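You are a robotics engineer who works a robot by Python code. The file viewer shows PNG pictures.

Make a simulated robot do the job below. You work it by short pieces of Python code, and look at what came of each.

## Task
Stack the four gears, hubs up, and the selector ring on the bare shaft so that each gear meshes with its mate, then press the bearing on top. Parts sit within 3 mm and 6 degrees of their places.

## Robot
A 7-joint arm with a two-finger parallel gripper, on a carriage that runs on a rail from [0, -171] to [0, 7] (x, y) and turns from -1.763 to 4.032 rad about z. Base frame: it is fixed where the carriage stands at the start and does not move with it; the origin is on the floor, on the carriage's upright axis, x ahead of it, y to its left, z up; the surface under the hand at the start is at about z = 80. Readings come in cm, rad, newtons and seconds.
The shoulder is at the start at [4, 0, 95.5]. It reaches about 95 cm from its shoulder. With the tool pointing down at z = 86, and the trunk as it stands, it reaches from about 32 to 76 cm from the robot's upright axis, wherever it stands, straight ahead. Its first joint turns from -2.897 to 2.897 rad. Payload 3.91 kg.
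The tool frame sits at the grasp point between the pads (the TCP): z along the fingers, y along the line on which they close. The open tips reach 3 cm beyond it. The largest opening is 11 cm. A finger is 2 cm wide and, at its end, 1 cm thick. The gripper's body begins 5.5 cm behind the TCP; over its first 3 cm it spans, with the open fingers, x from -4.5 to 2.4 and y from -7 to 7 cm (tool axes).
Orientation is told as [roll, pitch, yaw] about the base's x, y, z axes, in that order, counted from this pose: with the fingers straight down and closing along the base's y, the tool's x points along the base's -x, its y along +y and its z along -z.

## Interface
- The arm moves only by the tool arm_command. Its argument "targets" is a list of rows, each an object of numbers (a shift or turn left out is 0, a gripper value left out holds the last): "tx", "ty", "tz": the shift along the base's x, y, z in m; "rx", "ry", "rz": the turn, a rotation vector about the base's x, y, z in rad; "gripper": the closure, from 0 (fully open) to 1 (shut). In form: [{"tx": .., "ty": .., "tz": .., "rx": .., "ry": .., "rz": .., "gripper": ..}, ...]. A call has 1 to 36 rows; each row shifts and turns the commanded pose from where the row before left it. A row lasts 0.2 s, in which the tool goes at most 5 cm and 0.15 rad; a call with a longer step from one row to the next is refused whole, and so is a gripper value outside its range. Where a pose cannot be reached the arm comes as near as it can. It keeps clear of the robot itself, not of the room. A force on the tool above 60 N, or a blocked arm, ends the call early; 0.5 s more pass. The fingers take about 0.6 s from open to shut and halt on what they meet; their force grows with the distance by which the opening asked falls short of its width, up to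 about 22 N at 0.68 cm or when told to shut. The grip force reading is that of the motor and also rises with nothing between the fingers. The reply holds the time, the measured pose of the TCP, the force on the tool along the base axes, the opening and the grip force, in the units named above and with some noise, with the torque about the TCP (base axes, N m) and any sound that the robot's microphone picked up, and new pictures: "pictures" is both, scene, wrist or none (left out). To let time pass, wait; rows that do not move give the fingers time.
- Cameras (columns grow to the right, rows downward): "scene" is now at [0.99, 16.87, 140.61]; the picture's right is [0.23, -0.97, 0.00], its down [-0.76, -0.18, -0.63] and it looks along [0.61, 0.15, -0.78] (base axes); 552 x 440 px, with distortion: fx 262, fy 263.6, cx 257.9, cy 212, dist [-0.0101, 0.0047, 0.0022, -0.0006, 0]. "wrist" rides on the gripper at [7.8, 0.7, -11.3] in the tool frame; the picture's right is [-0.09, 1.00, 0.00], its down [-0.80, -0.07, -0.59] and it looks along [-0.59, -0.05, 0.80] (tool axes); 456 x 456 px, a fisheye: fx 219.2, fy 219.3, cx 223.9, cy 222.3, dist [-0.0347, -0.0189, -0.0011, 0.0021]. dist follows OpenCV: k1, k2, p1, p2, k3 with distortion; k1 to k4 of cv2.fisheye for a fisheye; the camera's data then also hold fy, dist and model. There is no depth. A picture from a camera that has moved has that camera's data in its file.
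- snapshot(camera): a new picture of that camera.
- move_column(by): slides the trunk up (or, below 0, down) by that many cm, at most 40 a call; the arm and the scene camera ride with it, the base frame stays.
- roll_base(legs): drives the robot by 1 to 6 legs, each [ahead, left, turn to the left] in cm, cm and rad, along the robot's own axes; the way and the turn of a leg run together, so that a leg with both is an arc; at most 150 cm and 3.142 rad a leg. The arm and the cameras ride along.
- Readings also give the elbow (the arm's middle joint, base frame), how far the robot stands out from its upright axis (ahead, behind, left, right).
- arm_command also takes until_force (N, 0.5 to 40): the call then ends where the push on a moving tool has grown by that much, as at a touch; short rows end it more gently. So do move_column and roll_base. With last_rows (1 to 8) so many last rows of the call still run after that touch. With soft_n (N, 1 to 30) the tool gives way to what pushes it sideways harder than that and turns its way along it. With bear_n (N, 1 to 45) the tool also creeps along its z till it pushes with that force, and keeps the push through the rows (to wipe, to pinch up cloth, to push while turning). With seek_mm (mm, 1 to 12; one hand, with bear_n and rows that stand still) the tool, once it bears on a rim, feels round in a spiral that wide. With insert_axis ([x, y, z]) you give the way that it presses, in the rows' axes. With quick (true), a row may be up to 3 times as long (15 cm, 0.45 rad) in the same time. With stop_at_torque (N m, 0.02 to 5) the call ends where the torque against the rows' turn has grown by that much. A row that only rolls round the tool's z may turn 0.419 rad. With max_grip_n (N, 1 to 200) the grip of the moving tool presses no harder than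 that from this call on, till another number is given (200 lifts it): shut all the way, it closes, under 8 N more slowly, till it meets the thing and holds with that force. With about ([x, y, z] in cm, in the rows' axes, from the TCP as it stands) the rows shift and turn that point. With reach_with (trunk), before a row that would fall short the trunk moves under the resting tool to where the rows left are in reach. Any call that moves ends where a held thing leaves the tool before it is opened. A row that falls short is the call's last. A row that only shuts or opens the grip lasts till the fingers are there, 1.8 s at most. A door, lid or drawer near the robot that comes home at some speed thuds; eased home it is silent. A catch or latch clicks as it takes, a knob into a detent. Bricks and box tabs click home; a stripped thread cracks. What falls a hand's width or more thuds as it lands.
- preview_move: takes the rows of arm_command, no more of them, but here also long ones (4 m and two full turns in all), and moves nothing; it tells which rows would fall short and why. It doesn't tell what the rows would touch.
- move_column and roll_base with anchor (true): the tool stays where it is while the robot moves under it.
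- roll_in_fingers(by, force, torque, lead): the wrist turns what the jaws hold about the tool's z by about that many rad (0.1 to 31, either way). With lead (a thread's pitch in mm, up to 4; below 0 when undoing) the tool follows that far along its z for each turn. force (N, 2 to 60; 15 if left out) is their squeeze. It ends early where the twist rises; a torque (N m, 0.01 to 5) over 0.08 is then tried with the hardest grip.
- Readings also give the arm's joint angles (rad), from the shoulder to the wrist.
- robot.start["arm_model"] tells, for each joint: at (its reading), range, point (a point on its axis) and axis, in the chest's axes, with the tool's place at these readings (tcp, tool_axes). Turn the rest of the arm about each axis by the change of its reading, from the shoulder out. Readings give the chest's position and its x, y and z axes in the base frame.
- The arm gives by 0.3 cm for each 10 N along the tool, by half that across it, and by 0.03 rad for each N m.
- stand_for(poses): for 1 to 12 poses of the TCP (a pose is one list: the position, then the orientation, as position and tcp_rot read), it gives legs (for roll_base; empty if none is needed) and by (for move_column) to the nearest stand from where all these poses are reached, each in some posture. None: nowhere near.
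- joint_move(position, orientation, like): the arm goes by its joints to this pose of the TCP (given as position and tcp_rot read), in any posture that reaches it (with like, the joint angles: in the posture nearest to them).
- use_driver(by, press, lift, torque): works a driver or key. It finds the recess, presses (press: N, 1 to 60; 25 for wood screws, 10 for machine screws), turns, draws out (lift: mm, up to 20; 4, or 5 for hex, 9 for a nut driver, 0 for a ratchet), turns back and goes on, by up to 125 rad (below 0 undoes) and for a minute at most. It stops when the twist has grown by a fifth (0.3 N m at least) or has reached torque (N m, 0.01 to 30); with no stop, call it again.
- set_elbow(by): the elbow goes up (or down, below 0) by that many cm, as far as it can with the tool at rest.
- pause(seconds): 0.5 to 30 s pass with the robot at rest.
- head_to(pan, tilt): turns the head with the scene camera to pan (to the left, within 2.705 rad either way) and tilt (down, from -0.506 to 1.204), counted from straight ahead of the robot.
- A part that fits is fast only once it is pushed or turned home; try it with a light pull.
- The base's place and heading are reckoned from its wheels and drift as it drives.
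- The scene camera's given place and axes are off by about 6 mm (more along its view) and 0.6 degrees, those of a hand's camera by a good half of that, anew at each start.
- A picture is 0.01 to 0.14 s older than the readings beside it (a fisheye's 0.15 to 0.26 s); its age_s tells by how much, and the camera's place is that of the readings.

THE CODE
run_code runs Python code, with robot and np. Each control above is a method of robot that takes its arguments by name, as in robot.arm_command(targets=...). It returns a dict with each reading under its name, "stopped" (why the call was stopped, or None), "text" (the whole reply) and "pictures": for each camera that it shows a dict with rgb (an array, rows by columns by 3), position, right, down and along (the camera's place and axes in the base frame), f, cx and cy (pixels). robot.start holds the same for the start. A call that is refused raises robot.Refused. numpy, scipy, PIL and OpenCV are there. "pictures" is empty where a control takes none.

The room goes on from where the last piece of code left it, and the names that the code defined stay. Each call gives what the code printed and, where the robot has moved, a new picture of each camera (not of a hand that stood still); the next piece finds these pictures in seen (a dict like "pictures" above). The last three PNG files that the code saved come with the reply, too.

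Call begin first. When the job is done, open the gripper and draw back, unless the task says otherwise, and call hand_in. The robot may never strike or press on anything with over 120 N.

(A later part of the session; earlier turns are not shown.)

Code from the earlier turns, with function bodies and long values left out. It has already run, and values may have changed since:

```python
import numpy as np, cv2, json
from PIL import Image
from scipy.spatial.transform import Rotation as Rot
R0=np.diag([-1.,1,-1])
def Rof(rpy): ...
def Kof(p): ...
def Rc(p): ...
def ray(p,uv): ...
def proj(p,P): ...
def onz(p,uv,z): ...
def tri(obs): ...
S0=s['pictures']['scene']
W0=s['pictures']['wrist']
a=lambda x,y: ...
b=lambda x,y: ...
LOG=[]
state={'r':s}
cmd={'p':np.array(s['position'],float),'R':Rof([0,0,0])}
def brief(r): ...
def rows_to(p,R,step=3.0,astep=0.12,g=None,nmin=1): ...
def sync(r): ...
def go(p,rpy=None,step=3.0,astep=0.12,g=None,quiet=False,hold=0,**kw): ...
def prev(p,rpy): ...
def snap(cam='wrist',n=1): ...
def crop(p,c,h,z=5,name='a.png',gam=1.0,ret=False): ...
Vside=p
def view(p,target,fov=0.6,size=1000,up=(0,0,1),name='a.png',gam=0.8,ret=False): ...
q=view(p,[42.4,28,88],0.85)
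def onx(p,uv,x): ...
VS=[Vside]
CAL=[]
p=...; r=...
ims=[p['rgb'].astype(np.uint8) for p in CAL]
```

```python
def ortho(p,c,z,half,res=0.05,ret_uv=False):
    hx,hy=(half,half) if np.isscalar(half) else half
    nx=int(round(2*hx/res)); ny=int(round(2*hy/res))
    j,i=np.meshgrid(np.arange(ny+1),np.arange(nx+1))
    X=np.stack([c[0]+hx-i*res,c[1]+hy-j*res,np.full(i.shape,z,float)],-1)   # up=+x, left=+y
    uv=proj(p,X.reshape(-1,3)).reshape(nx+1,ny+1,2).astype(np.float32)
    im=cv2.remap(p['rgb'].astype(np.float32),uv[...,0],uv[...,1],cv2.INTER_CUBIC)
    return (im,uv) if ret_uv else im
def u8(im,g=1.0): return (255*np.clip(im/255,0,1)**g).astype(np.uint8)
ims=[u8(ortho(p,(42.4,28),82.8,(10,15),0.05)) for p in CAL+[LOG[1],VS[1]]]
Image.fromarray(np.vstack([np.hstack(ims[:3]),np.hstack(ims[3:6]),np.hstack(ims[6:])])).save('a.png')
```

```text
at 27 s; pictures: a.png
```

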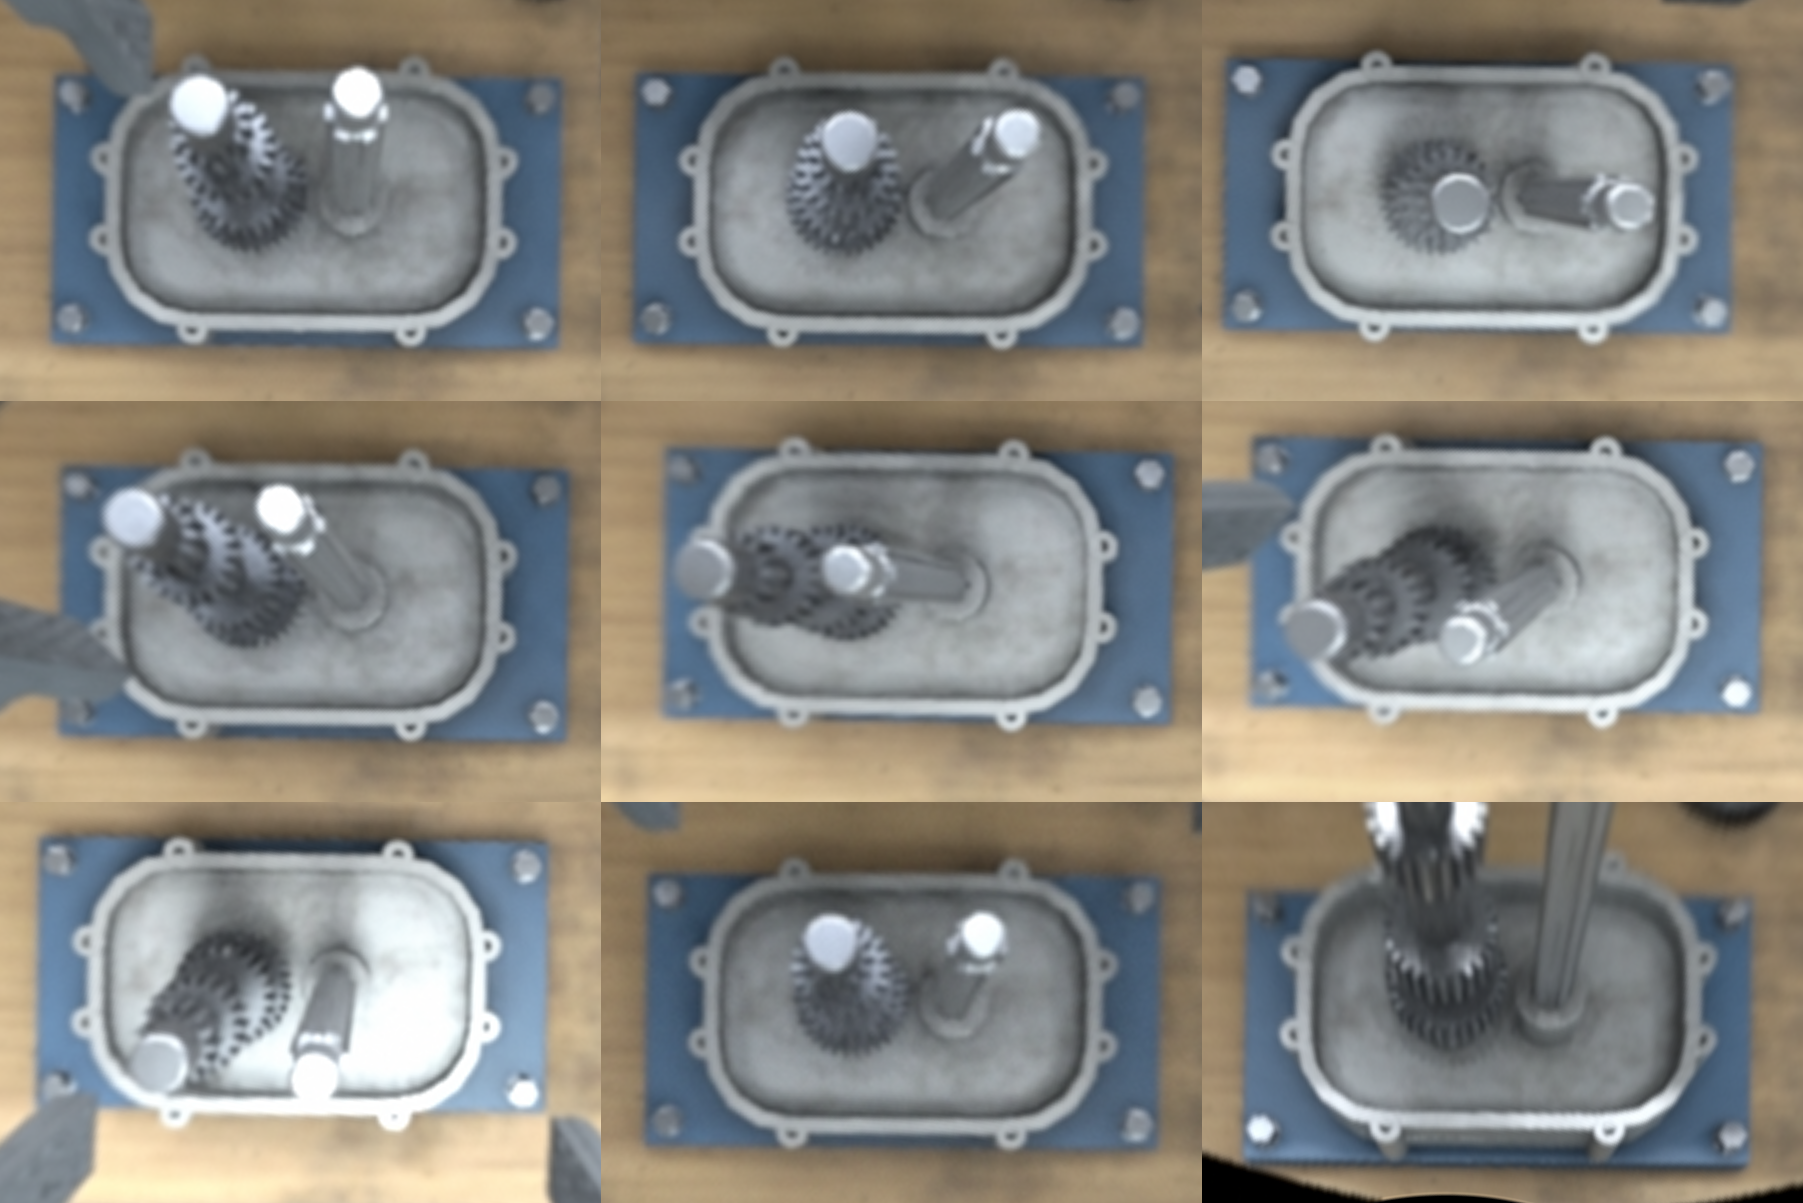

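```python
from scipy.optimize import least_squares
from scipy import ndimage as ndi
VW=CAL+[LOG[1],VS[1]]
# hand picks in mosaic px: lugs order: TL,TR,R1,R2,BR,BL,L2,L1
picks=[[None,(414,70),(505,162),(504,242),(409,332),(192,330),(102,239),(103,158)],
[(785,71),(1003,73),(1094,164),(1094,245),(1001,335),(783,333),(691,242),(692,161)],
[(1376,65),(1595,68),(1685,159),(1684,240),(1593,329),(1374,327),(1284,236),(1285,155)],
[(195,462),(413,464),(503,556),(502,636),(410,726),(192,724),None,(103,552)],
[(795,451),(1013,454),(1104,546),(1103,626),(1011,716),(793,713),(703,622),None],
[(1386,448),(1605,451),(1695,543),(1694,623),(1602,713),(1383,710),None,(1294,538)],
[(179,851),(398,854),(487,945),(486,1026),(394,1116),(175,1113),(85,1023),(86,942)],
[(794,872),(1013,874),(1104,965),(1103,1046),(1010,1136),(792,1134),(701,1043),(702,962)],
[None,None,(1703,959),(1702,1040),(1608,1130),(1386,1128),(1291,1034),(1293,953)]]
tops=[((357,92),(198,104)),((1016,133),(850,141)),((1628,205),(1459,203)),((280,509),(133,516)),((847,568),(704,568)),((1465,640),(1314,630)),((315,1075),(159,1062)),((983,934),(830,942)),(None,None)]
obs=[]
yy,xx=np.mgrid[-16:17,-16:17]; rr=np.hypot(xx,yy)
tpl=(np.exp(-((rr-9)/3.5)**2)-1.6*np.exp(-(rr/4.5)**2))*(rr<12); tpl-=tpl[rr<12].mean()*(rr<12)
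def o2w(j,i,c=(42.4,28),h=(10,15),res=.05,z=82.8): return np.array([c[0]+h[0]-i*res,c[1]+h[1]-j*res,z])
def peak(m,j,i,rad):
    sub=m[i-rad:i+rad+1,j-rad:j+rad+1]; a_,b_=np.unravel_index(sub.argmax(),sub.shape); i+=a_-rad;j+=b_-rad
    di=(m[i-1,j]-m[i+1,j])/(2*(m[i-1,j]-2*m[i,j]+m[i+1,j])); dj=(m[i,j-1]-m[i,j+1])/(2*(m[i,j-1]-2*m[i,j]+m[i,j+1]))
    return j+dj,i+di
for k,p in enumerate(VW):
    g=ortho(p,(42.4,28),82.8,(10,15),0.05).mean(2); m=ndi.correlate(g,tpl)
    ox,oy=601*(k%3),401*(k//3)
    for n,pk in enumerate(picks[k]):
        if pk is None: continue
        j,i=peak(m,pk[0]-ox,pk[1]-oy,3)
        obs.append((k,n,proj(p,o2w(j,i))[0]))
    for n,pk in enumerate(tops[k]):
        if pk is None: continue
        obs.append((k,8+n,proj(p,o2w(pk[0]-ox,pk[1]-oy))[0]))
VW=VW+[Vside]
obs.append((9,8,proj(Vside,q['position']+ray(q,(665,155))[0])[0])); obs.append((9,9,proj(Vside,q['position']+ray(q,(337,217))[0])[0]))
def corr(p,he,dv=None):
    p2=dict(p); R=Rc(p); p2['position']=p['position']+R@he[:3]; R=R@Rot.from_rotvec(he[3:6]).as_matrix()
    if dv is not None:
        p2['position']=p2['position']+dv[:3]; R=Rot.from_rotvec(dv[3:]).as_matrix()@R
    p2['right'],p2['down'],p2['along']=R.T; return p2
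X0=np.array([tri([(VW[k],uv) for k,n2,uv in obs if n2==n])[0] for n in range(10)])
def res(x,sp=0.03,sr=0.001):
    he=x[:6];X=x[6:36].reshape(10,3);dv=x[36:].reshape(-1,6)
    ps=[corr(p,he,dv[k]) for k,p in enumerate(VW)]
    e=[(proj(ps[k],X[n])[0]-uv)/0.3 for k,n,uv in obs]
    return np.r_[np.ravel(e),he[:3]/0.4,he[3:]/0.008,dv[:,:3].ravel()/sp,dv[:,3:].ravel()/sr]
for sp,sr in((0.002,0.0001),(0.05,0.002)):
    sol=least_squares(res,np.r_[np.zeros(6),X0.ravel(),np.zeros(6*len(VW))],args=(sp,sr),loss='soft_l1')
    x=sol.x; print('he',x[:6].round(4)); print(x[6:36].reshape(10,3).round(2)); print(x[36:].reshape(-1,6).round(3)); print('rms',0.3*np.sqrt(np.mean(sol.fun[:2*len(obs)]**2)))
```

```text
he [ 0.1426  0.0937 -0.0804 -0.0146  0.0113 -0.0037]
[[49.4  33.84 83.15]
 [49.36 22.87 83.19]
 [44.83 18.37 83.23]
 [40.79 18.37 83.24]
 [36.28 22.9  83.18]
 [36.28 33.84 83.16]
 [40.81 38.33 83.18]
 [44.85 38.33 83.24]
 [42.9  25.85 94.  ]
 [42.9  30.91 93.09]]
[[-0.     0.001  0.     0.    -0.     0.   ]
 [ 0.     0.     0.     0.    -0.    -0.   ]
 [-0.001 -0.001  0.    -0.     0.    -0.   ]
 [ 0.    -0.001 -0.    -0.    -0.    -0.   ]
 [-0.    -0.    -0.    -0.     0.     0.   ]
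 [ 0.    -0.001 -0.    -0.    -0.     0.   ]
 [-0.     0.001  0.     0.     0.    -0.   ]
 [ 0.     0.001  0.     0.    -0.     0.   ]
 [-0.    -0.    -0.    -0.     0.    -0.   ]
 [ 0.     0.     0.     0.    -0.     0.   ]]
rms 0.5769802832275646
he [ 0.1314  0.1577  0.1159 -0.0047  0.0122 -0.0041]
[[49.46 33.92 82.55]
 [49.44 22.83 82.55]
 [44.85 18.27 82.56]
 [40.75 18.28 82.59]
 [36.17 22.86 82.61]
 [36.17 33.92 82.57]
 [40.75 38.52 82.55]
 [44.87 38.51 82.54]
 [42.86 25.86 93.87]
 [42.87 30.91 92.95]]
[[-0.025  0.033 -0.004  0.002 -0.     0.001]
 [-0.    -0.006  0.004 -0.     0.001 -0.002]
 [-0.002 -0.044  0.049 -0.001  0.003 -0.001]
 [ 0.012 -0.089 -0.03  -0.001 -0.001  0.001]
 [-0.021  0.007  0.001  0.     0.     0.   ]
 [ 0.019 -0.018 -0.018 -0.001  0.001  0.   ]
 [-0.027  0.046  0.039 -0.    -0.     0.001]
 [ 0.023  0.027  0.02   0.001 -0.    -0.   ]
 [ 0.016 -0.029 -0.642 -0.001  0.001 -0.   ]
 [ 0.003  0.043  0.007  0.    -0.     0.001]]
rms 0.13845188156364777
at 27 s; pictures: none, as the robot has not moved
```

```python
obs_all=list(obs); obs=[o for o in obs_all if o[0]!=8]
for sp,sr in((0.002,0.0001),(0.03,0.001),(0.1,0.002)):
    sol=least_squares(res,np.r_[np.zeros(6),X0.ravel(),np.zeros(6*len(VW))],args=(sp,sr),loss='soft_l1')
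    x=sol.x; print('he',x[:6].round(4)); print(x[6:36].reshape(10,3).round(2)[[0,4,8,9]]); print(x[36:].reshape(-1,6).round(3)); print('rms',0.3*np.sqrt(np.mean(sol.fun[:2*len(obs)]**2)))
    C=np.linalg.inv(sol.jac.T@sol.jac); print('sd',np.sqrt(np.diag(C))[:6].round(4),np.sqrt(np.diag(C))[30:33].round(3))
    if sp==0.03: HE=x[:6].copy(); XB=x[6:36].reshape(10,3).copy()
for p in CAL:
    R=Rof(p['rd']['tcp_rot']); print(((p['position']-p['rd']['position'])@R).round(2), (R.T@p['along']).round(4))
```

```text
he [ 1.605e-01 -9.280e-02  9.234e-01 -2.400e-03  8.900e-03 -5.000e-04]
[[49.34 33.71 82.47]
 [36.36 22.97 82.58]
 [42.88 25.85 93.55]
 [42.9  30.75 92.67]]
[[-0.     0.001 -0.     0.     0.     0.   ]
 [ 0.     0.     0.     0.    -0.    -0.   ]
 [-0.001 -0.001  0.    -0.     0.    -0.   ]
 [ 0.    -0.001 -0.    -0.    -0.    -0.   ]
 [-0.     0.     0.     0.     0.     0.   ]
 [ 0.    -0.001 -0.    -0.    -0.     0.   ]
 [ 0.     0.001  0.     0.    -0.    -0.   ]
 [ 0.     0.    -0.     0.    -0.     0.   ]
 [-0.    -0.     0.     0.    -0.     0.   ]
 [-0.     0.     0.     0.    -0.     0.   ]]
rms 0.4280660857848136
sd [0.054  0.0725 0.1642 0.0025 0.0036 0.0041] [0.013 0.016 0.085]
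he [ 1.747e-01  4.490e-02  5.307e-01 -3.300e-03  8.600e-03  1.000e-04]
[[49.43 33.78 82.5 ]
 [36.26 22.93 82.58]
 [42.87 25.86 93.71]
 [42.9  30.82 92.82]]
[[-0.015  0.05  -0.007  0.002  0.     0.   ]
 [-0.003 -0.003 -0.003  0.     0.    -0.001]
 [-0.014 -0.042  0.025 -0.001  0.002 -0.001]
 [ 0.019 -0.091 -0.017 -0.001 -0.001  0.   ]
 [-0.011  0.002  0.001  0.     0.     0.   ]
 [ 0.018 -0.031 -0.014 -0.001 -0.     0.   ]
 [-0.004  0.03   0.018  0.    -0.     0.   ]
 [ 0.014  0.008 -0.005  0.    -0.    -0.   ]
 [-0.     0.    -0.    -0.     0.     0.   ]
 [-0.001  0.027  0.007  0.    -0.     0.   ]]
rms 0.15738346968971098
sd [0.0632 0.1193 0.2602 0.0027 0.0045 0.0057] [0.019 0.023 0.134]
he [ 0.1915  0.1365  0.2659 -0.0037  0.0073  0.0025]
[[49.51 33.83 82.51]
 [36.19 22.92 82.58]
 [42.87 25.85 93.81]
 [42.91 30.87 92.92]]
[[-0.038  0.049 -0.016  0.001 -0.     0.001]
 [-0.002 -0.009 -0.008  0.     0.001 -0.001]
 [-0.004 -0.055  0.054 -0.     0.003 -0.001]
 [ 0.024 -0.124 -0.054 -0.    -0.001  0.001]
 [-0.029  0.003 -0.002 -0.    -0.     0.   ]
 [ 0.037 -0.035 -0.03  -0.001  0.001  0.   ]
 [-0.034  0.062  0.046 -0.001 -0.001  0.001]
 [ 0.041  0.018  0.005  0.    -0.    -0.   ]
 [ 0.     0.     0.     0.     0.     0.   ]
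 [ 0.006  0.06   0.008  0.    -0.     0.   ]]
rms 0.13019112575460434
sd [0.0771 0.1533 0.33   0.0029 0.0049 0.0064] [0.043 0.045 0.189]
[  8.06   0.58 -11.38] [-0.5903 -0.0568  0.8052]
[  7.94   0.51 -11.37] [-0.5918 -0.0518  0.8044]
[  7.67   0.7  -11.39] [-0.5914 -0.0524  0.8047]
[  7.99   0.81 -11.38] [-0.5926 -0.0513  0.8038]
[  7.88   0.92 -11.49] [-0.5902 -0.0522  0.8055]
[  7.77   0.87 -11.36] [-0.5917 -0.0502  0.8045]
[  7.64   0.85 -11.34] [-0.5928 -0.0541  0.8034]
at 27 s; pictures: none, as the robot has not moved
```

```python
MT=np.array([7.8,0.7,-11.3])
rds=[p['rd'] for p in CAL]+[dict(position=[44.31,27.86,103.14],tcp_rot=[0,-0.001,0]),None,dict(position=[38.8,27.86,93.46],tcp_rot=[-0.003,-0.804,0.003])]
Rm=Rot.from_matrix([Rof(rd['tcp_rot']).T@Rc(p) for p,rd in zip(VW,rds) if rd]).mean().as_matrix()
for p,rd in zip(VW,rds):
    if rd:
        R=Rof(rd['tcp_rot']); Rt=Rc(p)@Rm.T
        print('tcp by cam',(p['position']-Rt@MT).round(2),'read',rd['position'],'diff',(p['position']-Rt@MT-rd['position']).round(2),'drot',Rot.from_matrix(Rt@R.T).as_rotvec().round(4), rd['tcp_rot'])
def fromread(p,rd):
    p2=dict(p); R=Rof(rd['tcp_rot']); p2['position']=np.array(rd['position'])+R@MT; p2['right'],p2['down'],p2['along']=(R@Rm).T; return p2
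VW0=list(VW); VW=[fromread(p,rd) if rd else p for p,rd in zip(VW0,rds)]
for sp,sr in((0.002,0.0001),(0.03,0.001)):
    sol=least_squares(res,np.r_[np.zeros(6),X0.ravel(),np.zeros(6*len(VW))],args=(sp,sr),loss='soft_l1')
    x=sol.x; print('he',x[:6].round(4)); print(x[6:36].reshape(10,3).round(2)[[0,4,8,9]]); print(x[36:].reshape(-1,6).round(3)); print('rms',0.3*np.sqrt(np.mean(sol.fun[:2*len(obs)]**2)),sol.cost)
VW=VW0
```

```text
tcp by cam [42.41 25.29 99.49] read [42.69, 25.47, 99.42] diff [-0.28 -0.18  0.07] drot [-0.0035  0.0012 -0.0021] [0.007, -0.003, 0.002]
tcp by cam [42.36 25.47 99.6 ] read [42.58, 25.5, 99.52] diff [-0.22 -0.03  0.08] drot [ 0.0001 -0.0008  0.0009] [0.003, -0.002, -0.798]
tcp by cam [42.42 25.54 99.51] read [42.42, 25.67, 99.42] diff [-0.   -0.13  0.09] drot [-0.     -0.0001  0.0006] [-0.001, 0.0, -1.601]
tcp by cam [42.32 25.44 99.62] read [42.54, 25.47, 99.53] diff [-0.22 -0.03  0.09] drot [ 0.0019 -0.0002  0.001 ] [0.001, -0.002, 0.8]
tcp by cam [42.37 25.42 99.62] read [42.6, 25.53, 99.44] diff [-0.23 -0.11  0.18] drot [-0.0014  0.0003  0.0005] [0.003, -0.004, 1.598]
tcp by cam [42.31 25.57 99.57] read [42.48, 25.7, 99.51] diff [-0.17 -0.13  0.06] drot [-0.0028  0.0033 -0.0015] [-0.006, 0.001, 2.401]
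tcp by cam [42.39 25.32 99.57] read [42.57, 25.45, 99.52] diff [-0.18 -0.13  0.05] drot [ 0.0002  0.0019 -0.0019] [-0.001, -0.001, 3.1]
tcp by cam [ 44.07  27.73 103.29] read [44.31, 27.86, 103.14] diff [-0.24 -0.13  0.15] drot [ 0.0007 -0.0004  0.0014] [0, -0.001, 0]
tcp by cam [38.72 27.78 93.39] read [38.8, 27.86, 93.46] diff [-0.08 -0.08 -0.07] drot [-0.0033  0.0022 -0.0018] [-0.003, -0.804, 0.003]
he [ 0.1072  0.1664  0.2467 -0.0052  0.0151 -0.0067]
[[49.55 33.98 82.69]
 [36.5  23.02 82.83]
 [43.07 25.96 93.94]
 [43.06 30.96 93.02]]
[[-0.001 -0.001 -0.    -0.     0.    -0.   ]
 [-0.     0.001 -0.     0.     0.     0.   ]
 [ 0.001 -0.001  0.    -0.    -0.     0.   ]
 [ 0.001 -0.     0.    -0.    -0.    -0.   ]
 [-0.     0.001  0.     0.     0.     0.   ]
 [ 0.    -0.001 -0.    -0.    -0.     0.   ]
 [-0.     0.001  0.     0.     0.    -0.   ]
 [ 0.     0.     0.     0.     0.     0.   ]
 [ 0.     0.    -0.     0.     0.    -0.   ]
 [ 0.     0.    -0.     0.     0.     0.   ]]
rms 0.509757703534428 121.28353486395204
he [ 0.1627  0.0349  0.582  -0.0042  0.0107 -0.0019]
[[49.53 33.83 82.7 ]
 [36.54 23.07 82.72]
 [43.06 25.97 93.76]
 [43.08 30.9  92.88]]
[[-0.062 -0.016 -0.014 -0.     0.001 -0.   ]
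 [-0.01   0.028 -0.009  0.001  0.    -0.   ]
 [ 0.105 -0.074  0.028 -0.001 -0.    -0.   ]
 [ 0.024 -0.005 -0.011  0.    -0.002  0.   ]
 [-0.013  0.027  0.046  0.001  0.     0.   ]
 [ 0.014 -0.028 -0.019 -0.002  0.    -0.   ]
 [-0.02   0.048  0.01   0.     0.    -0.   ]
 [-0.    -0.016  0.001 -0.    -0.    -0.   ]
 [-0.    -0.    -0.     0.    -0.     0.   ]
 [ 0.005  0.018 -0.008  0.     0.     0.   ]]
rms 0.1761881756562896 35.59523009753203
at 27 s; pictures: none, as the robot has not moved
```

```python
print(onz(S0,[(156,134),(420,176),(76,230),(448,312)],80).round(1))
crop(S0,(276,130),(276,80),3,'a.png',1.5)
# rays through the sill edges in the x-z plane
crop(corr(Vside,HE),(228,215),(228,60),4,'b.png',1.5)
crop(LOG[1],(228,255),(228,60),4,'c.png',1.5)
```

```text
[[ 77.3  76.5  80. ]
 [ 76.5 -21.   80. ]
 [ 30.3  76.9  80. ]
 [ 30.5 -20.7  80. ]]
a.png origin 0 50 zoom 3
b.png origin 0 155 zoom 4
c.png origin 0 195 zoom 4
at 27 s; pictures: a.png, b.png, c.png
```

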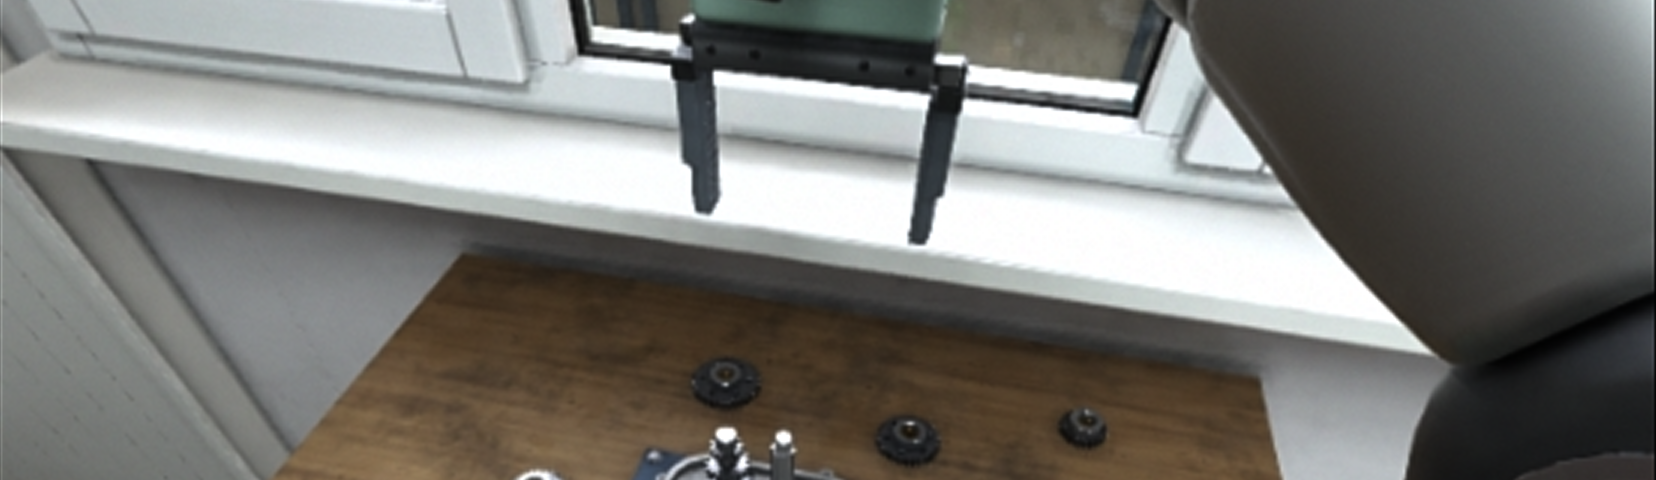

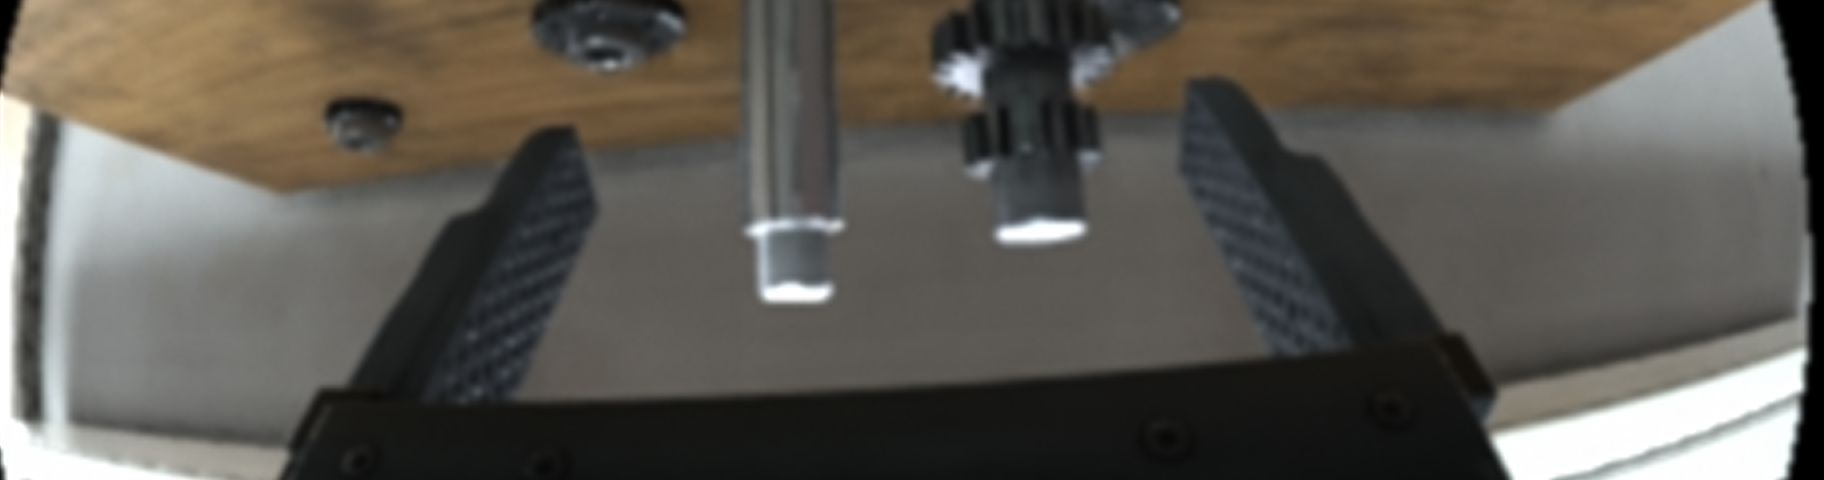

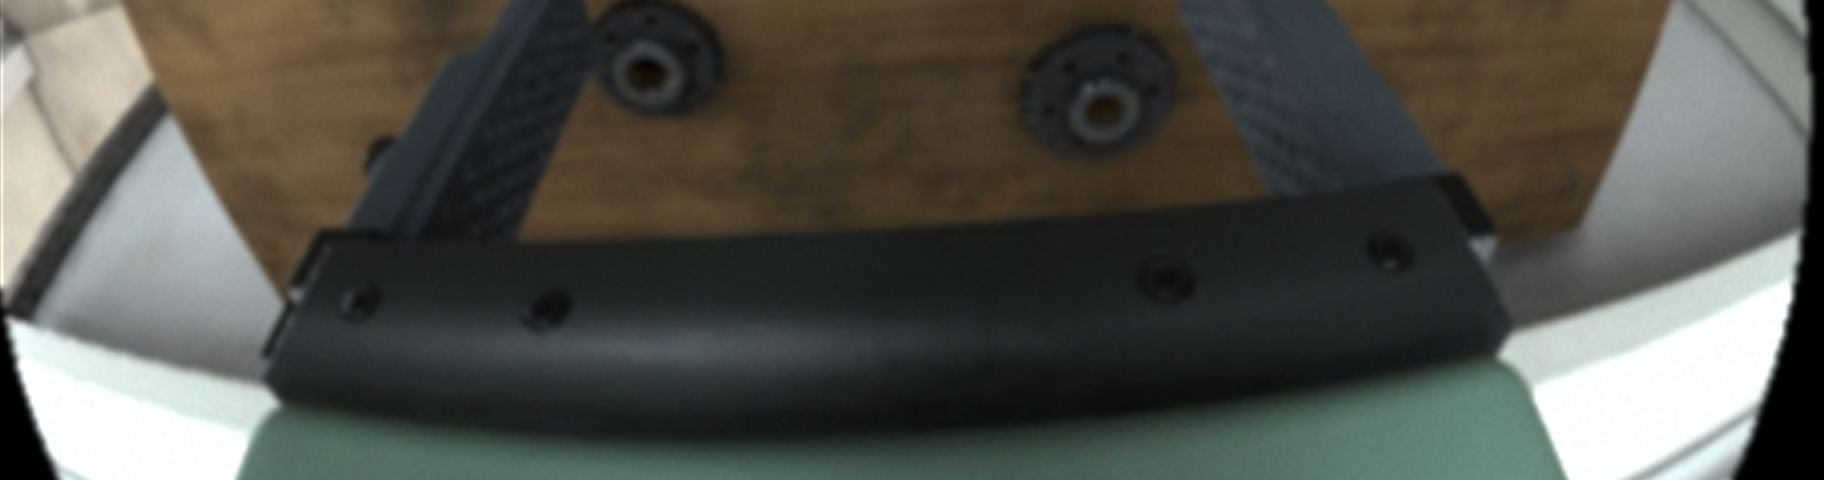

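```python
L=[(S0,(800/3,50+255/3)),(S0,(1300/3,50+333/3)),(Vside,(1650/4,155+385/4)),(Vside,(200/4,155+462/4)),(LOG[1],(1650/4,195+283/4)),(LOG[1],(150/4,195+358/4))]
A=[];B=[]
for p,uv in L:
    d=ray(p,uv)[0]; n=np.array([-d[2],d[0]]); n/=np.linalg.norm(n); A.append(n); B.append(n@p['position'][[0,2]])
xz=np.linalg.lstsq(np.array(A),np.array(B),rcond=None)[0]; print(xz, np.array(A)@xz-B)
prev([60,-1,99],[0,0,0])
```

```text
[58.90267596 99.491491  ] [-0.15299904  0.19923059 -0.18334311  0.1894318  -0.0005622  -0.05159465]
every row is in reach
at 27 s; pictures: scene, wrist
```

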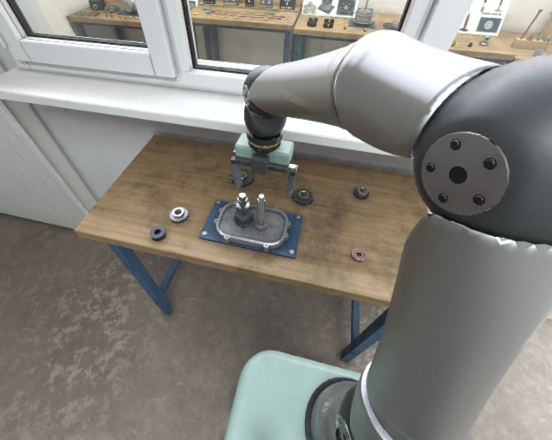

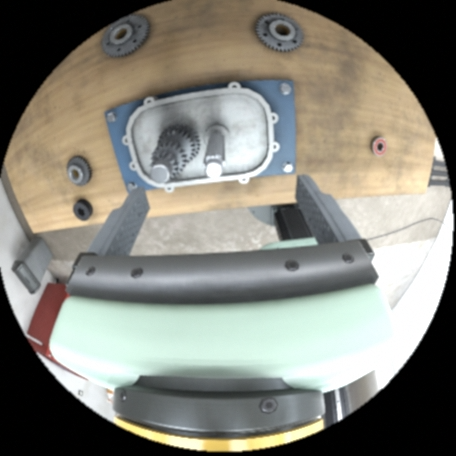

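```python
for i,p in enumerate(LOG): print(i,p['position'].round(1))
def strip(p,y,el0=-60,el1=20,w=0.25,sc=12):
    el=np.radians(np.linspace(el1,el0,int((el1-el0)*sc)+1)); t=np.linspace(w,-w,300)+y
    d=np.stack(np.broadcast_arrays(np.cos(el)[:,None],t[None,:],np.sin(el)[:,None]),-1)
    uv=proj(p,p['position']+10*d.reshape(-1,3)).reshape(len(el),300,2).astype(np.float32)
    im=u8(cv2.remap(p['rgb'].astype(np.float32),uv[...,0],uv[...,1],cv2.INTER_CUBIC),1.6).copy()
    for e in range(el0,el1+1,5):
        cv2.line(im,(0,(el1-e)*sc),(15,(el1-e)*sc),(255,0,0),1); cv2.putText(im,str(e),(18,(el1-e)*sc+4),0,0.4,(255,0,0),1)
    return im
v3=[p for p in LOG if abs(p['position'][2]-105.3)<1][0]
L=[(S0,-0.4),(corr(W0,HE),0),(corr(LOG[1],HE),1.15),(corr(v3,HE),0),(corr(Vside,HE),1.15),(corr(CAL[2],HE),0)]
for p,y in L: print(p['position'].round(2))
Image.fromarray(np.hstack([strip(p,y) for p,y in L])).save('a.png')
```

```text
0 [ 36.3  28.4 114.6]
1 [ 36.2  28.4 114.6]
2 [ 36.2  28.4 114.6]
3 [ 36.2  28.4 114.6]
4 [ 28.3  28.6 105.3]
5 [25.2 28.5 95.6]
6 [ 25.2  28.5 103.3]
7 [ 34.6  26.  110.8]
8 [ 37.4  31.5 110.9]
9 [ 43.4  33.3 110.8]
10 [ 36.4  20.3 110.9]
11 [ 41.9  17.6 110.9]
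12 [ 47.6  19.8 110.9]
13 [ 50.2  24.3 110.8]
[  0.99  16.87 140.61]
[ 31.27  24.43 130.35]
[ 36.62  28.55 114.18]
[ 28.85  28.75 105.33]
[25.72 28.65 95.62]
[ 43.49  32.95 110.41]
at 27 s; pictures: a.png
```

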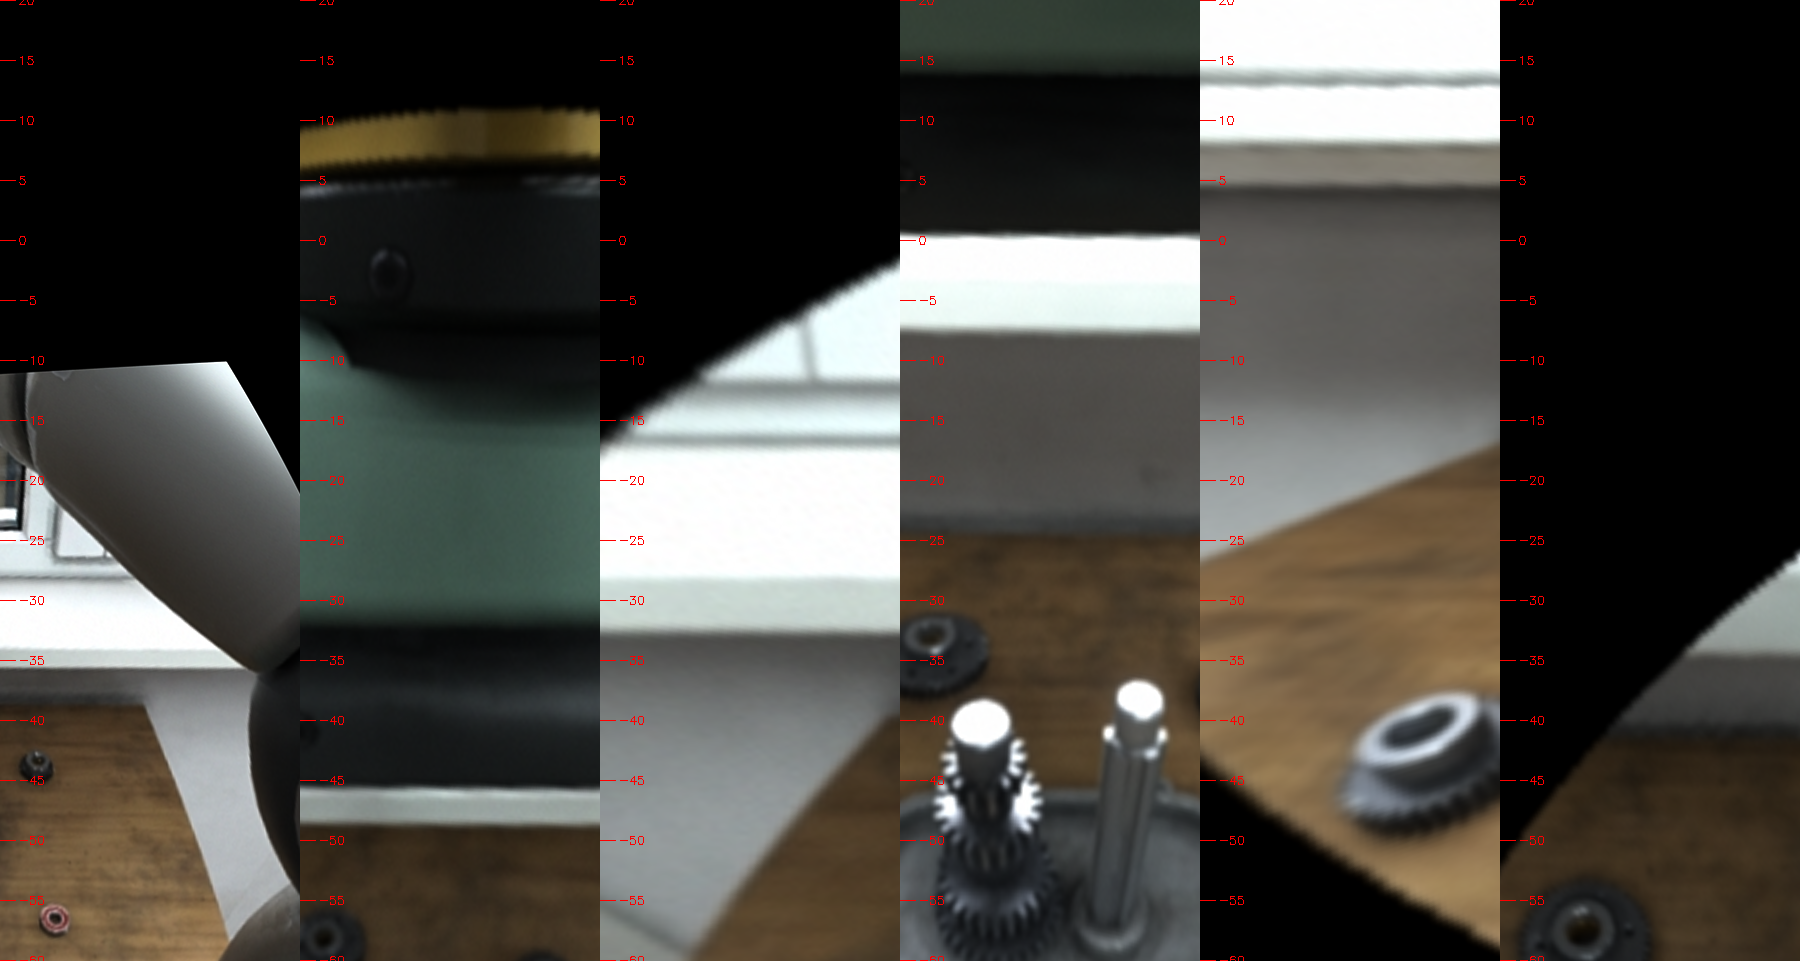

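```python
def toolcam(p,he=None):
    p2=dict(p); p2['position']=MT.copy(); p2['right'],p2['down'],p2['along']=Rm.T
    return corr(p2,HE if he is None else he)
def plane_img(p,O,U,V,nu,nv,res):
    j,i=np.meshgrid(np.arange(nu),np.arange(nv))
    X=np.array(O,float)+j[...,None]*res*np.array(U,float)+i[...,None]*res*np.array(V,float)
    uv=proj(p,X.reshape(-1,3)).reshape(nv,nu,2).astype(np.float32)
    return cv2.remap(p['rgb'].astype(np.float32),uv[...,0],uv[...,1],cv2.INTER_CUBIC)
out=[]
for src in (Vside,CAL[6]):
  pt=toolcam(src)
  for y in (-5.5,5.5):
    im=u8(plane_img(pt,(-2.5,y,-3),(1,0,0),(0,0,1),400,640,0.0125),0.7).copy()
    for xx_ in (-1,0,1):
        for zz in range(-2,5): cv2.circle(im,(int((xx_+2.5)*80),int((zz+3)*80)),2,(255,0,0) if (zz!=0 and zz!=3) else (0,255,0),-1)
    out.append(im)
Image.fromarray(np.hstack(out)).save('a.png')
print(Rm.T, toolcam(Vside)['position'])
```

```text
[[-8.84094957e-02  9.96084146e-01  3.66891182e-04]
 [-8.01549817e-01 -7.09245194e-02 -5.93706664e-01]
 [-5.91355774e-01 -5.27833883e-02  8.04681466e-01]] [  7.43471394   0.84279972 -10.89953245]
at 27 s; pictures: a.png
```

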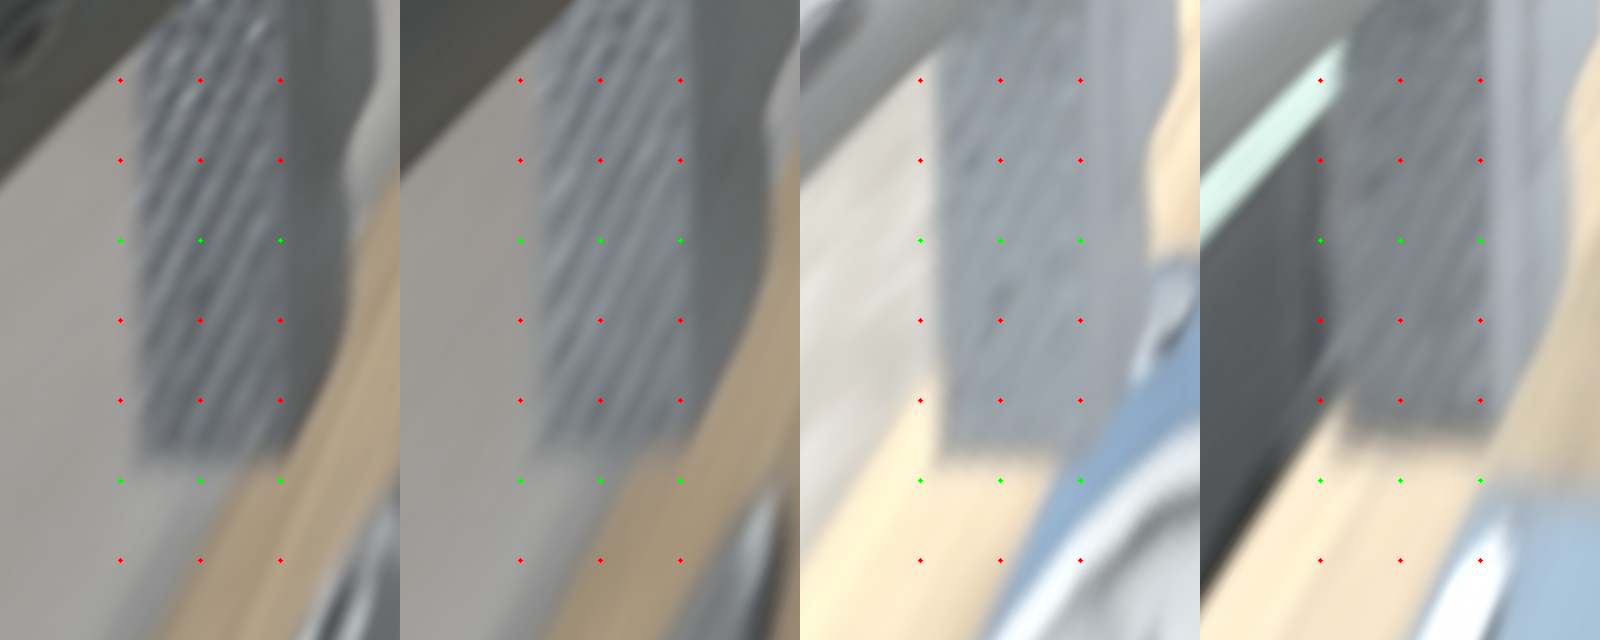

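```python
pt=toolcam(Vside)
fobs=[]
for y,(j,i),X in [(-5.5,(138,463),(-1,-5.5,3)),(-5.5,(289,462),(1,-5.5,3)),(5.5,(140,450),(-1,5.5,3)),(5.5,(294,447),(1,5.5,3))]:
    fobs.append((np.array(X,float),proj(pt,[-2.5+j/80,y,-3+i/80])[0]))
def res2(x,sp,sr):
    e=res(x,sp,sr); pt=toolcam(Vside,x[:6])
    return np.r_[e,np.ravel([(proj(pt,X)[0]-uv)/0.7 for X,uv in fobs])]
sol=least_squares(res2,np.r_[np.zeros(6),X0.ravel(),np.zeros(6*len(VW))],args=(0.04,0.0015),loss='soft_l1')
x=sol.x; print('he',x[:6].round(4)); print(x[6:36].reshape(10,3).round(2)); print('rms',0.3*np.sqrt(np.mean(sol.fun[:2*len(obs)]**2)),sol.fun[-8:].round(1)*0.7)
HE=x[:6].copy(); XB=x[6:36].reshape(10,3).copy(); CV=[corr(p,HE,x[36:].reshape(-1,6)[k]) for k,p in enumerate(VW)]
print(toolcam(Vside)['position'])
im=[u8(ortho(CV[k],(52,25),81.5,(20,32),0.08)) for k in (0,2,4,6)]
Image.fromarray(np.vstack([np.hstack(im[:2]),np.hstack(im[2:])])).save('a.png')
```

```text
he [ 1.588e-01  1.200e-02  7.903e-01 -2.400e-03  9.000e-03 -3.000e-04]
[[49.34 33.68 82.6 ]
 [49.27 22.87 82.61]
 [44.77 18.44 82.61]
 [40.77 18.47 82.64]
 [36.34 22.97 82.67]
 [36.39 33.74 82.63]
 [40.87 38.21 82.57]
 [44.89 38.19 82.56]
 [42.87 25.86 93.7 ]
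 [42.9  30.75 92.82]]
rms 0.15080314247834842 [ 0.49  1.33  0.21 -0.   -0.42  0.63 -0.49 -0.21]
[  7.309007     0.8155964  -10.67113882]
at 27 s; pictures: a.png
```

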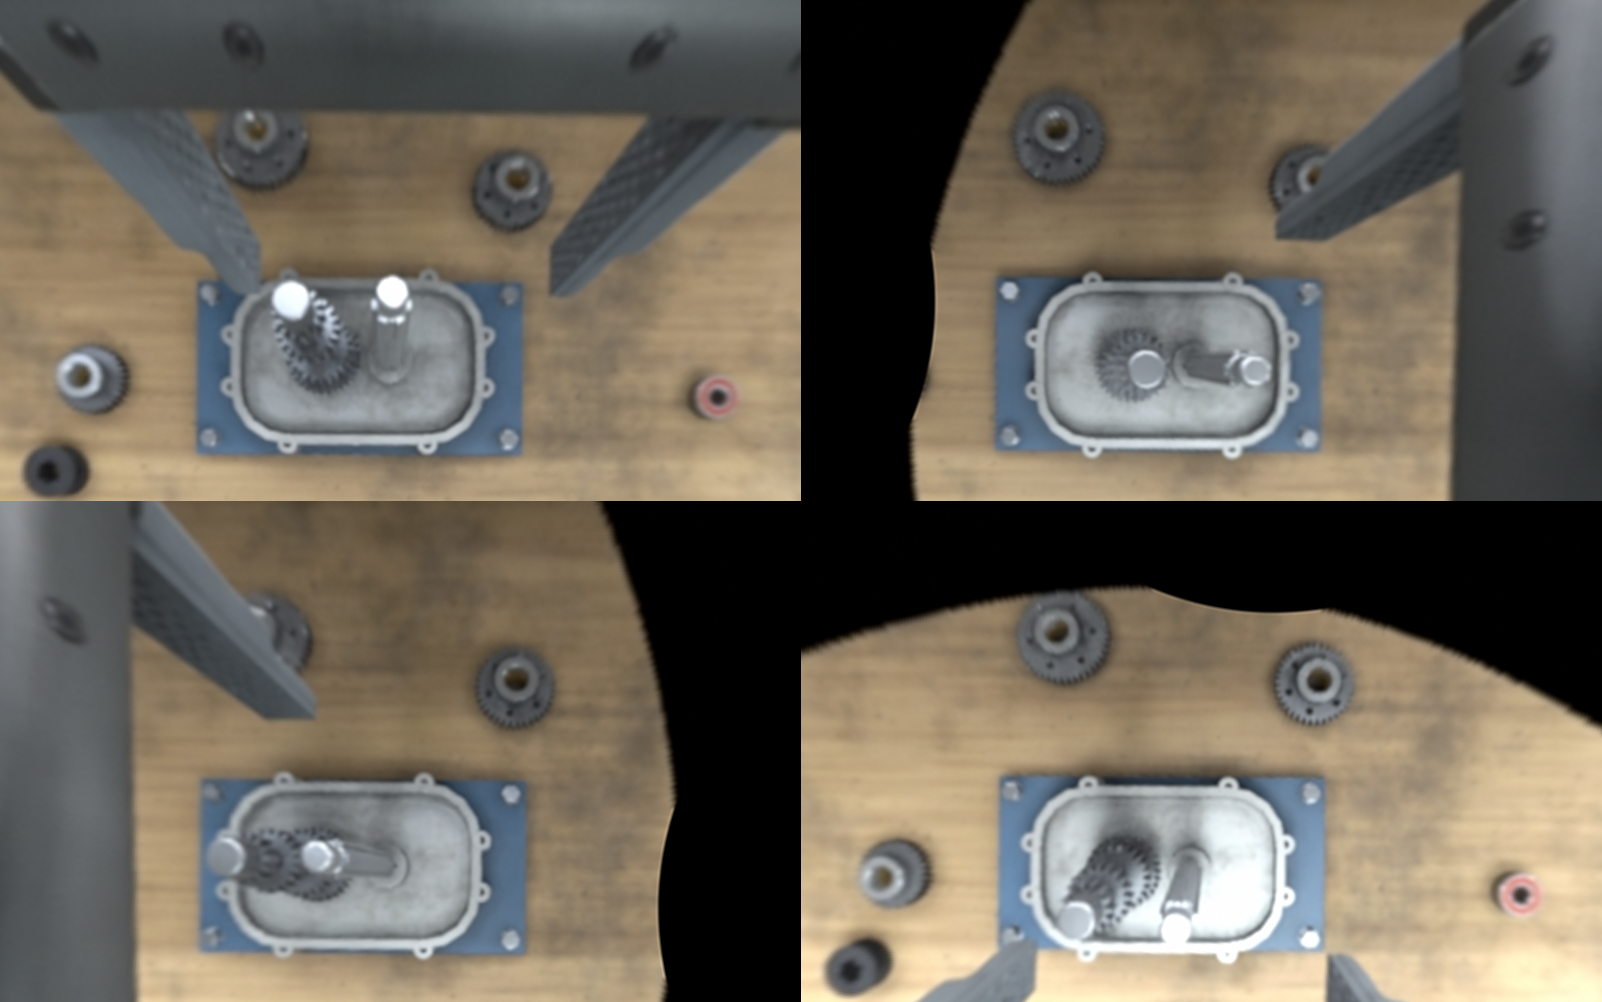

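```python
SH=np.array([42.87,25.86]); LAY=np.array([42.9,30.78])
def snapc(n=3,wait=0.6):
    r=robot.pause(seconds=wait); state['r']=r
    p=snap(n=n); p['rd']={k:v for k,v in r.items() if k!='pictures'}; p['cmd']=(cmd['p'].copy(),cmd['R'].copy())
    return corr(p,HE)
def tcp_by_cam(p):
    pt=toolcam(p); Rt=Rc(p)@Rc(pt).T
    return p['position']-Rt@pt['position'],Rt
def toolpts(op=11):
    P={}
    P['body']=[(x,y,z) for x in(-4.5,-1,2.4) for y in np.linspace(-7,7,15) for z in(-5.5,-7,-8.5,-11)]
    P['wrist']=[(5.5*np.cos(t),5.5*np.sin(t),z) for t in np.linspace(0,6.28,24) for z in np.arange(-12,-27,-1)]
    P['cam']=[(8.3+a_,0.7+b_,-12+c_) for a_ in(-2.5,0,2.5) for b_ in(-2.2,0,2.2) for c_ in(-2.5,0,2.5)]
    P['fing']=[(x,sg*(op/2+t),z) for x in(-1,1) for sg in(-1,1) for z in np.linspace(3,-5.5,18) for t in(0,1 if z>-0.5 else 1.6)]
    return {k:np.array(v,float) for k,v in P.items()}
def clear(p,rpy,op=11):
    R=Rof(rpy); o={}
    for k,P in toolpts(op).items():
        W=np.array(p)+P@R.T
        sill=np.hypot(np.maximum(58-W[:,0],0),np.maximum(np.maximum(100.3-W[:,2],W[:,2]-103),0)).min()
        box=np.linalg.norm(np.maximum(np.abs(W-[42.85,28.3,81.3])-[7.1,10.5,1.35],0),axis=1).min()
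        cyl=lambda c,r,zt: np.hypot(np.maximum(np.linalg.norm(W[:,:2]-c,axis=1)-r,0),np.maximum(W[:,2]-zt,0)).min()
        o[k]=dict(sill=sill,table=W[:,2].min()-80,box=box,shaft=cyl(SH,1,93.7),lay=min(cyl(LAY,2.9,83.5),cyl(LAY,2.4,85.8),cyl(LAY,2.0,89.5),cyl(LAY,1.5,91.6),cyl(LAY,1,92.9)))
    print({k:{a_:round(float(b_),1) for a_,b_ in v.items() if b_<5} for k,v in o.items()})
r=go([42.4,25.5,101],[0,0,1.5],quiet=True); r=go([42.4,25.5,101],[0,0,0],quiet=True)
r=go([44,5,101],[0,-0.4,0])
clear([54,-1,90],[0,-0.75,0]); prev([54,-1,90],[0,-0.75,0])
r=go([48,-1,92],[0,-0.6,0]); print(r['joint angles'],r['elbow'])
A1=snapc()
view(A1,[63,-1,81],0.4,800)
```

```text
t 34.9 pos [44.26, 5.04, 101.16] rot [0.0, -0.397, 0.0] F [-0.1, -0.2, 0.0] T [-0.03, 0.01, -0.02] open 10.99 gf 0.0 stop None
    ["joints allow a turn about the tool's z of: [2.793, -4.189]"]
{'body': {}, 'wrist': {}, 'cam': {}, 'fing': {}}
every row is in reach
t 36.1 pos [48.19, -1.11, 92.01] rot [0.006, -0.601, -0.003] F [-0.9, 0.0, 0.6] T [-0.02, 0.0, 0.01] open 10.99 gf 0.1 stop None
    ["joints allow a turn about the tool's z of: [4.189, -2.967]"]
[-0.264, 0.056, -0.307, 2.358, 0.326, 0.136, -0.347] [9.67, 0.38, 133.27]
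at 37 s; pictures: scene, wrist, a.png
```

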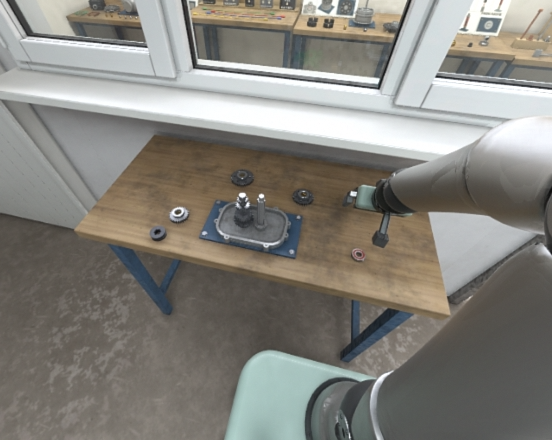

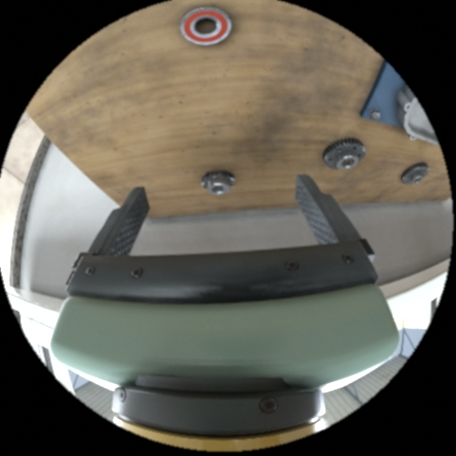

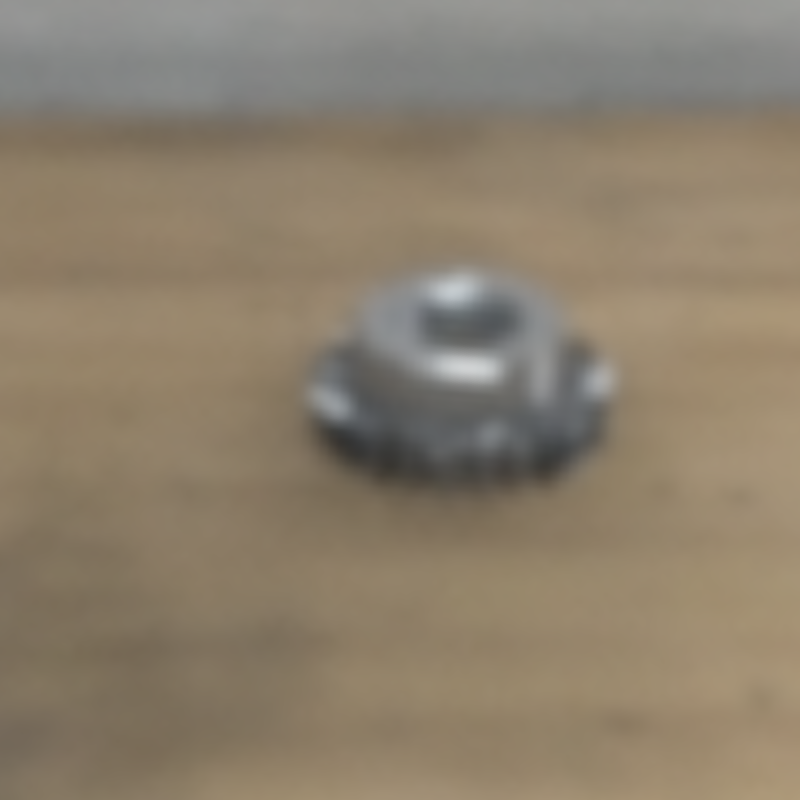

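```python
view(A1,[40,-0.3,81],0.45,700,up=(1,0,0),name='b.png')
clear([54,-5,89],[0,-0.7,0.45]); clear([60,-3,86.5],[0,-0.8,0.45]); clear([62,-2,83.9],[0,-0.8,0.45])
r=go([54,-5,89],[0,-0.7,0.45]); print(r['joint angles'],r['elbow'])
A2=snapc()
view(A2,[63,-1.5,81],0.4,800)
```

```text
{'body': {'sill': 3.4}, 'wrist': {}, 'cam': {}, 'fing': {}}
{'body': {'sill': 2.9}, 'wrist': {'sill': 2.4}, 'cam': {}, 'fing': {'table': 3.7}}
{'body': {}, 'wrist': {'sill': 2.8}, 'cam': {'table': 2.8}, 'fing': {'table': 1.1}}
t 38.0 pos [54.05, -5.13, 88.91] rot [0.006, -0.701, 0.445] F [0.5, 0.0, 0.5] T [0.04, 0.0, -0.01] open 10.99 gf 0.2 stop None
    ["joints allow a turn about the tool's z of: [4.887, -1.047]"]
[0.393, 0.298, 0.129, 2.185, 1.33, 0.421, -1.916] [17.82, -5.06, 130.8]
at 39 s; pictures: scene, wrist, b.png, a.png
```

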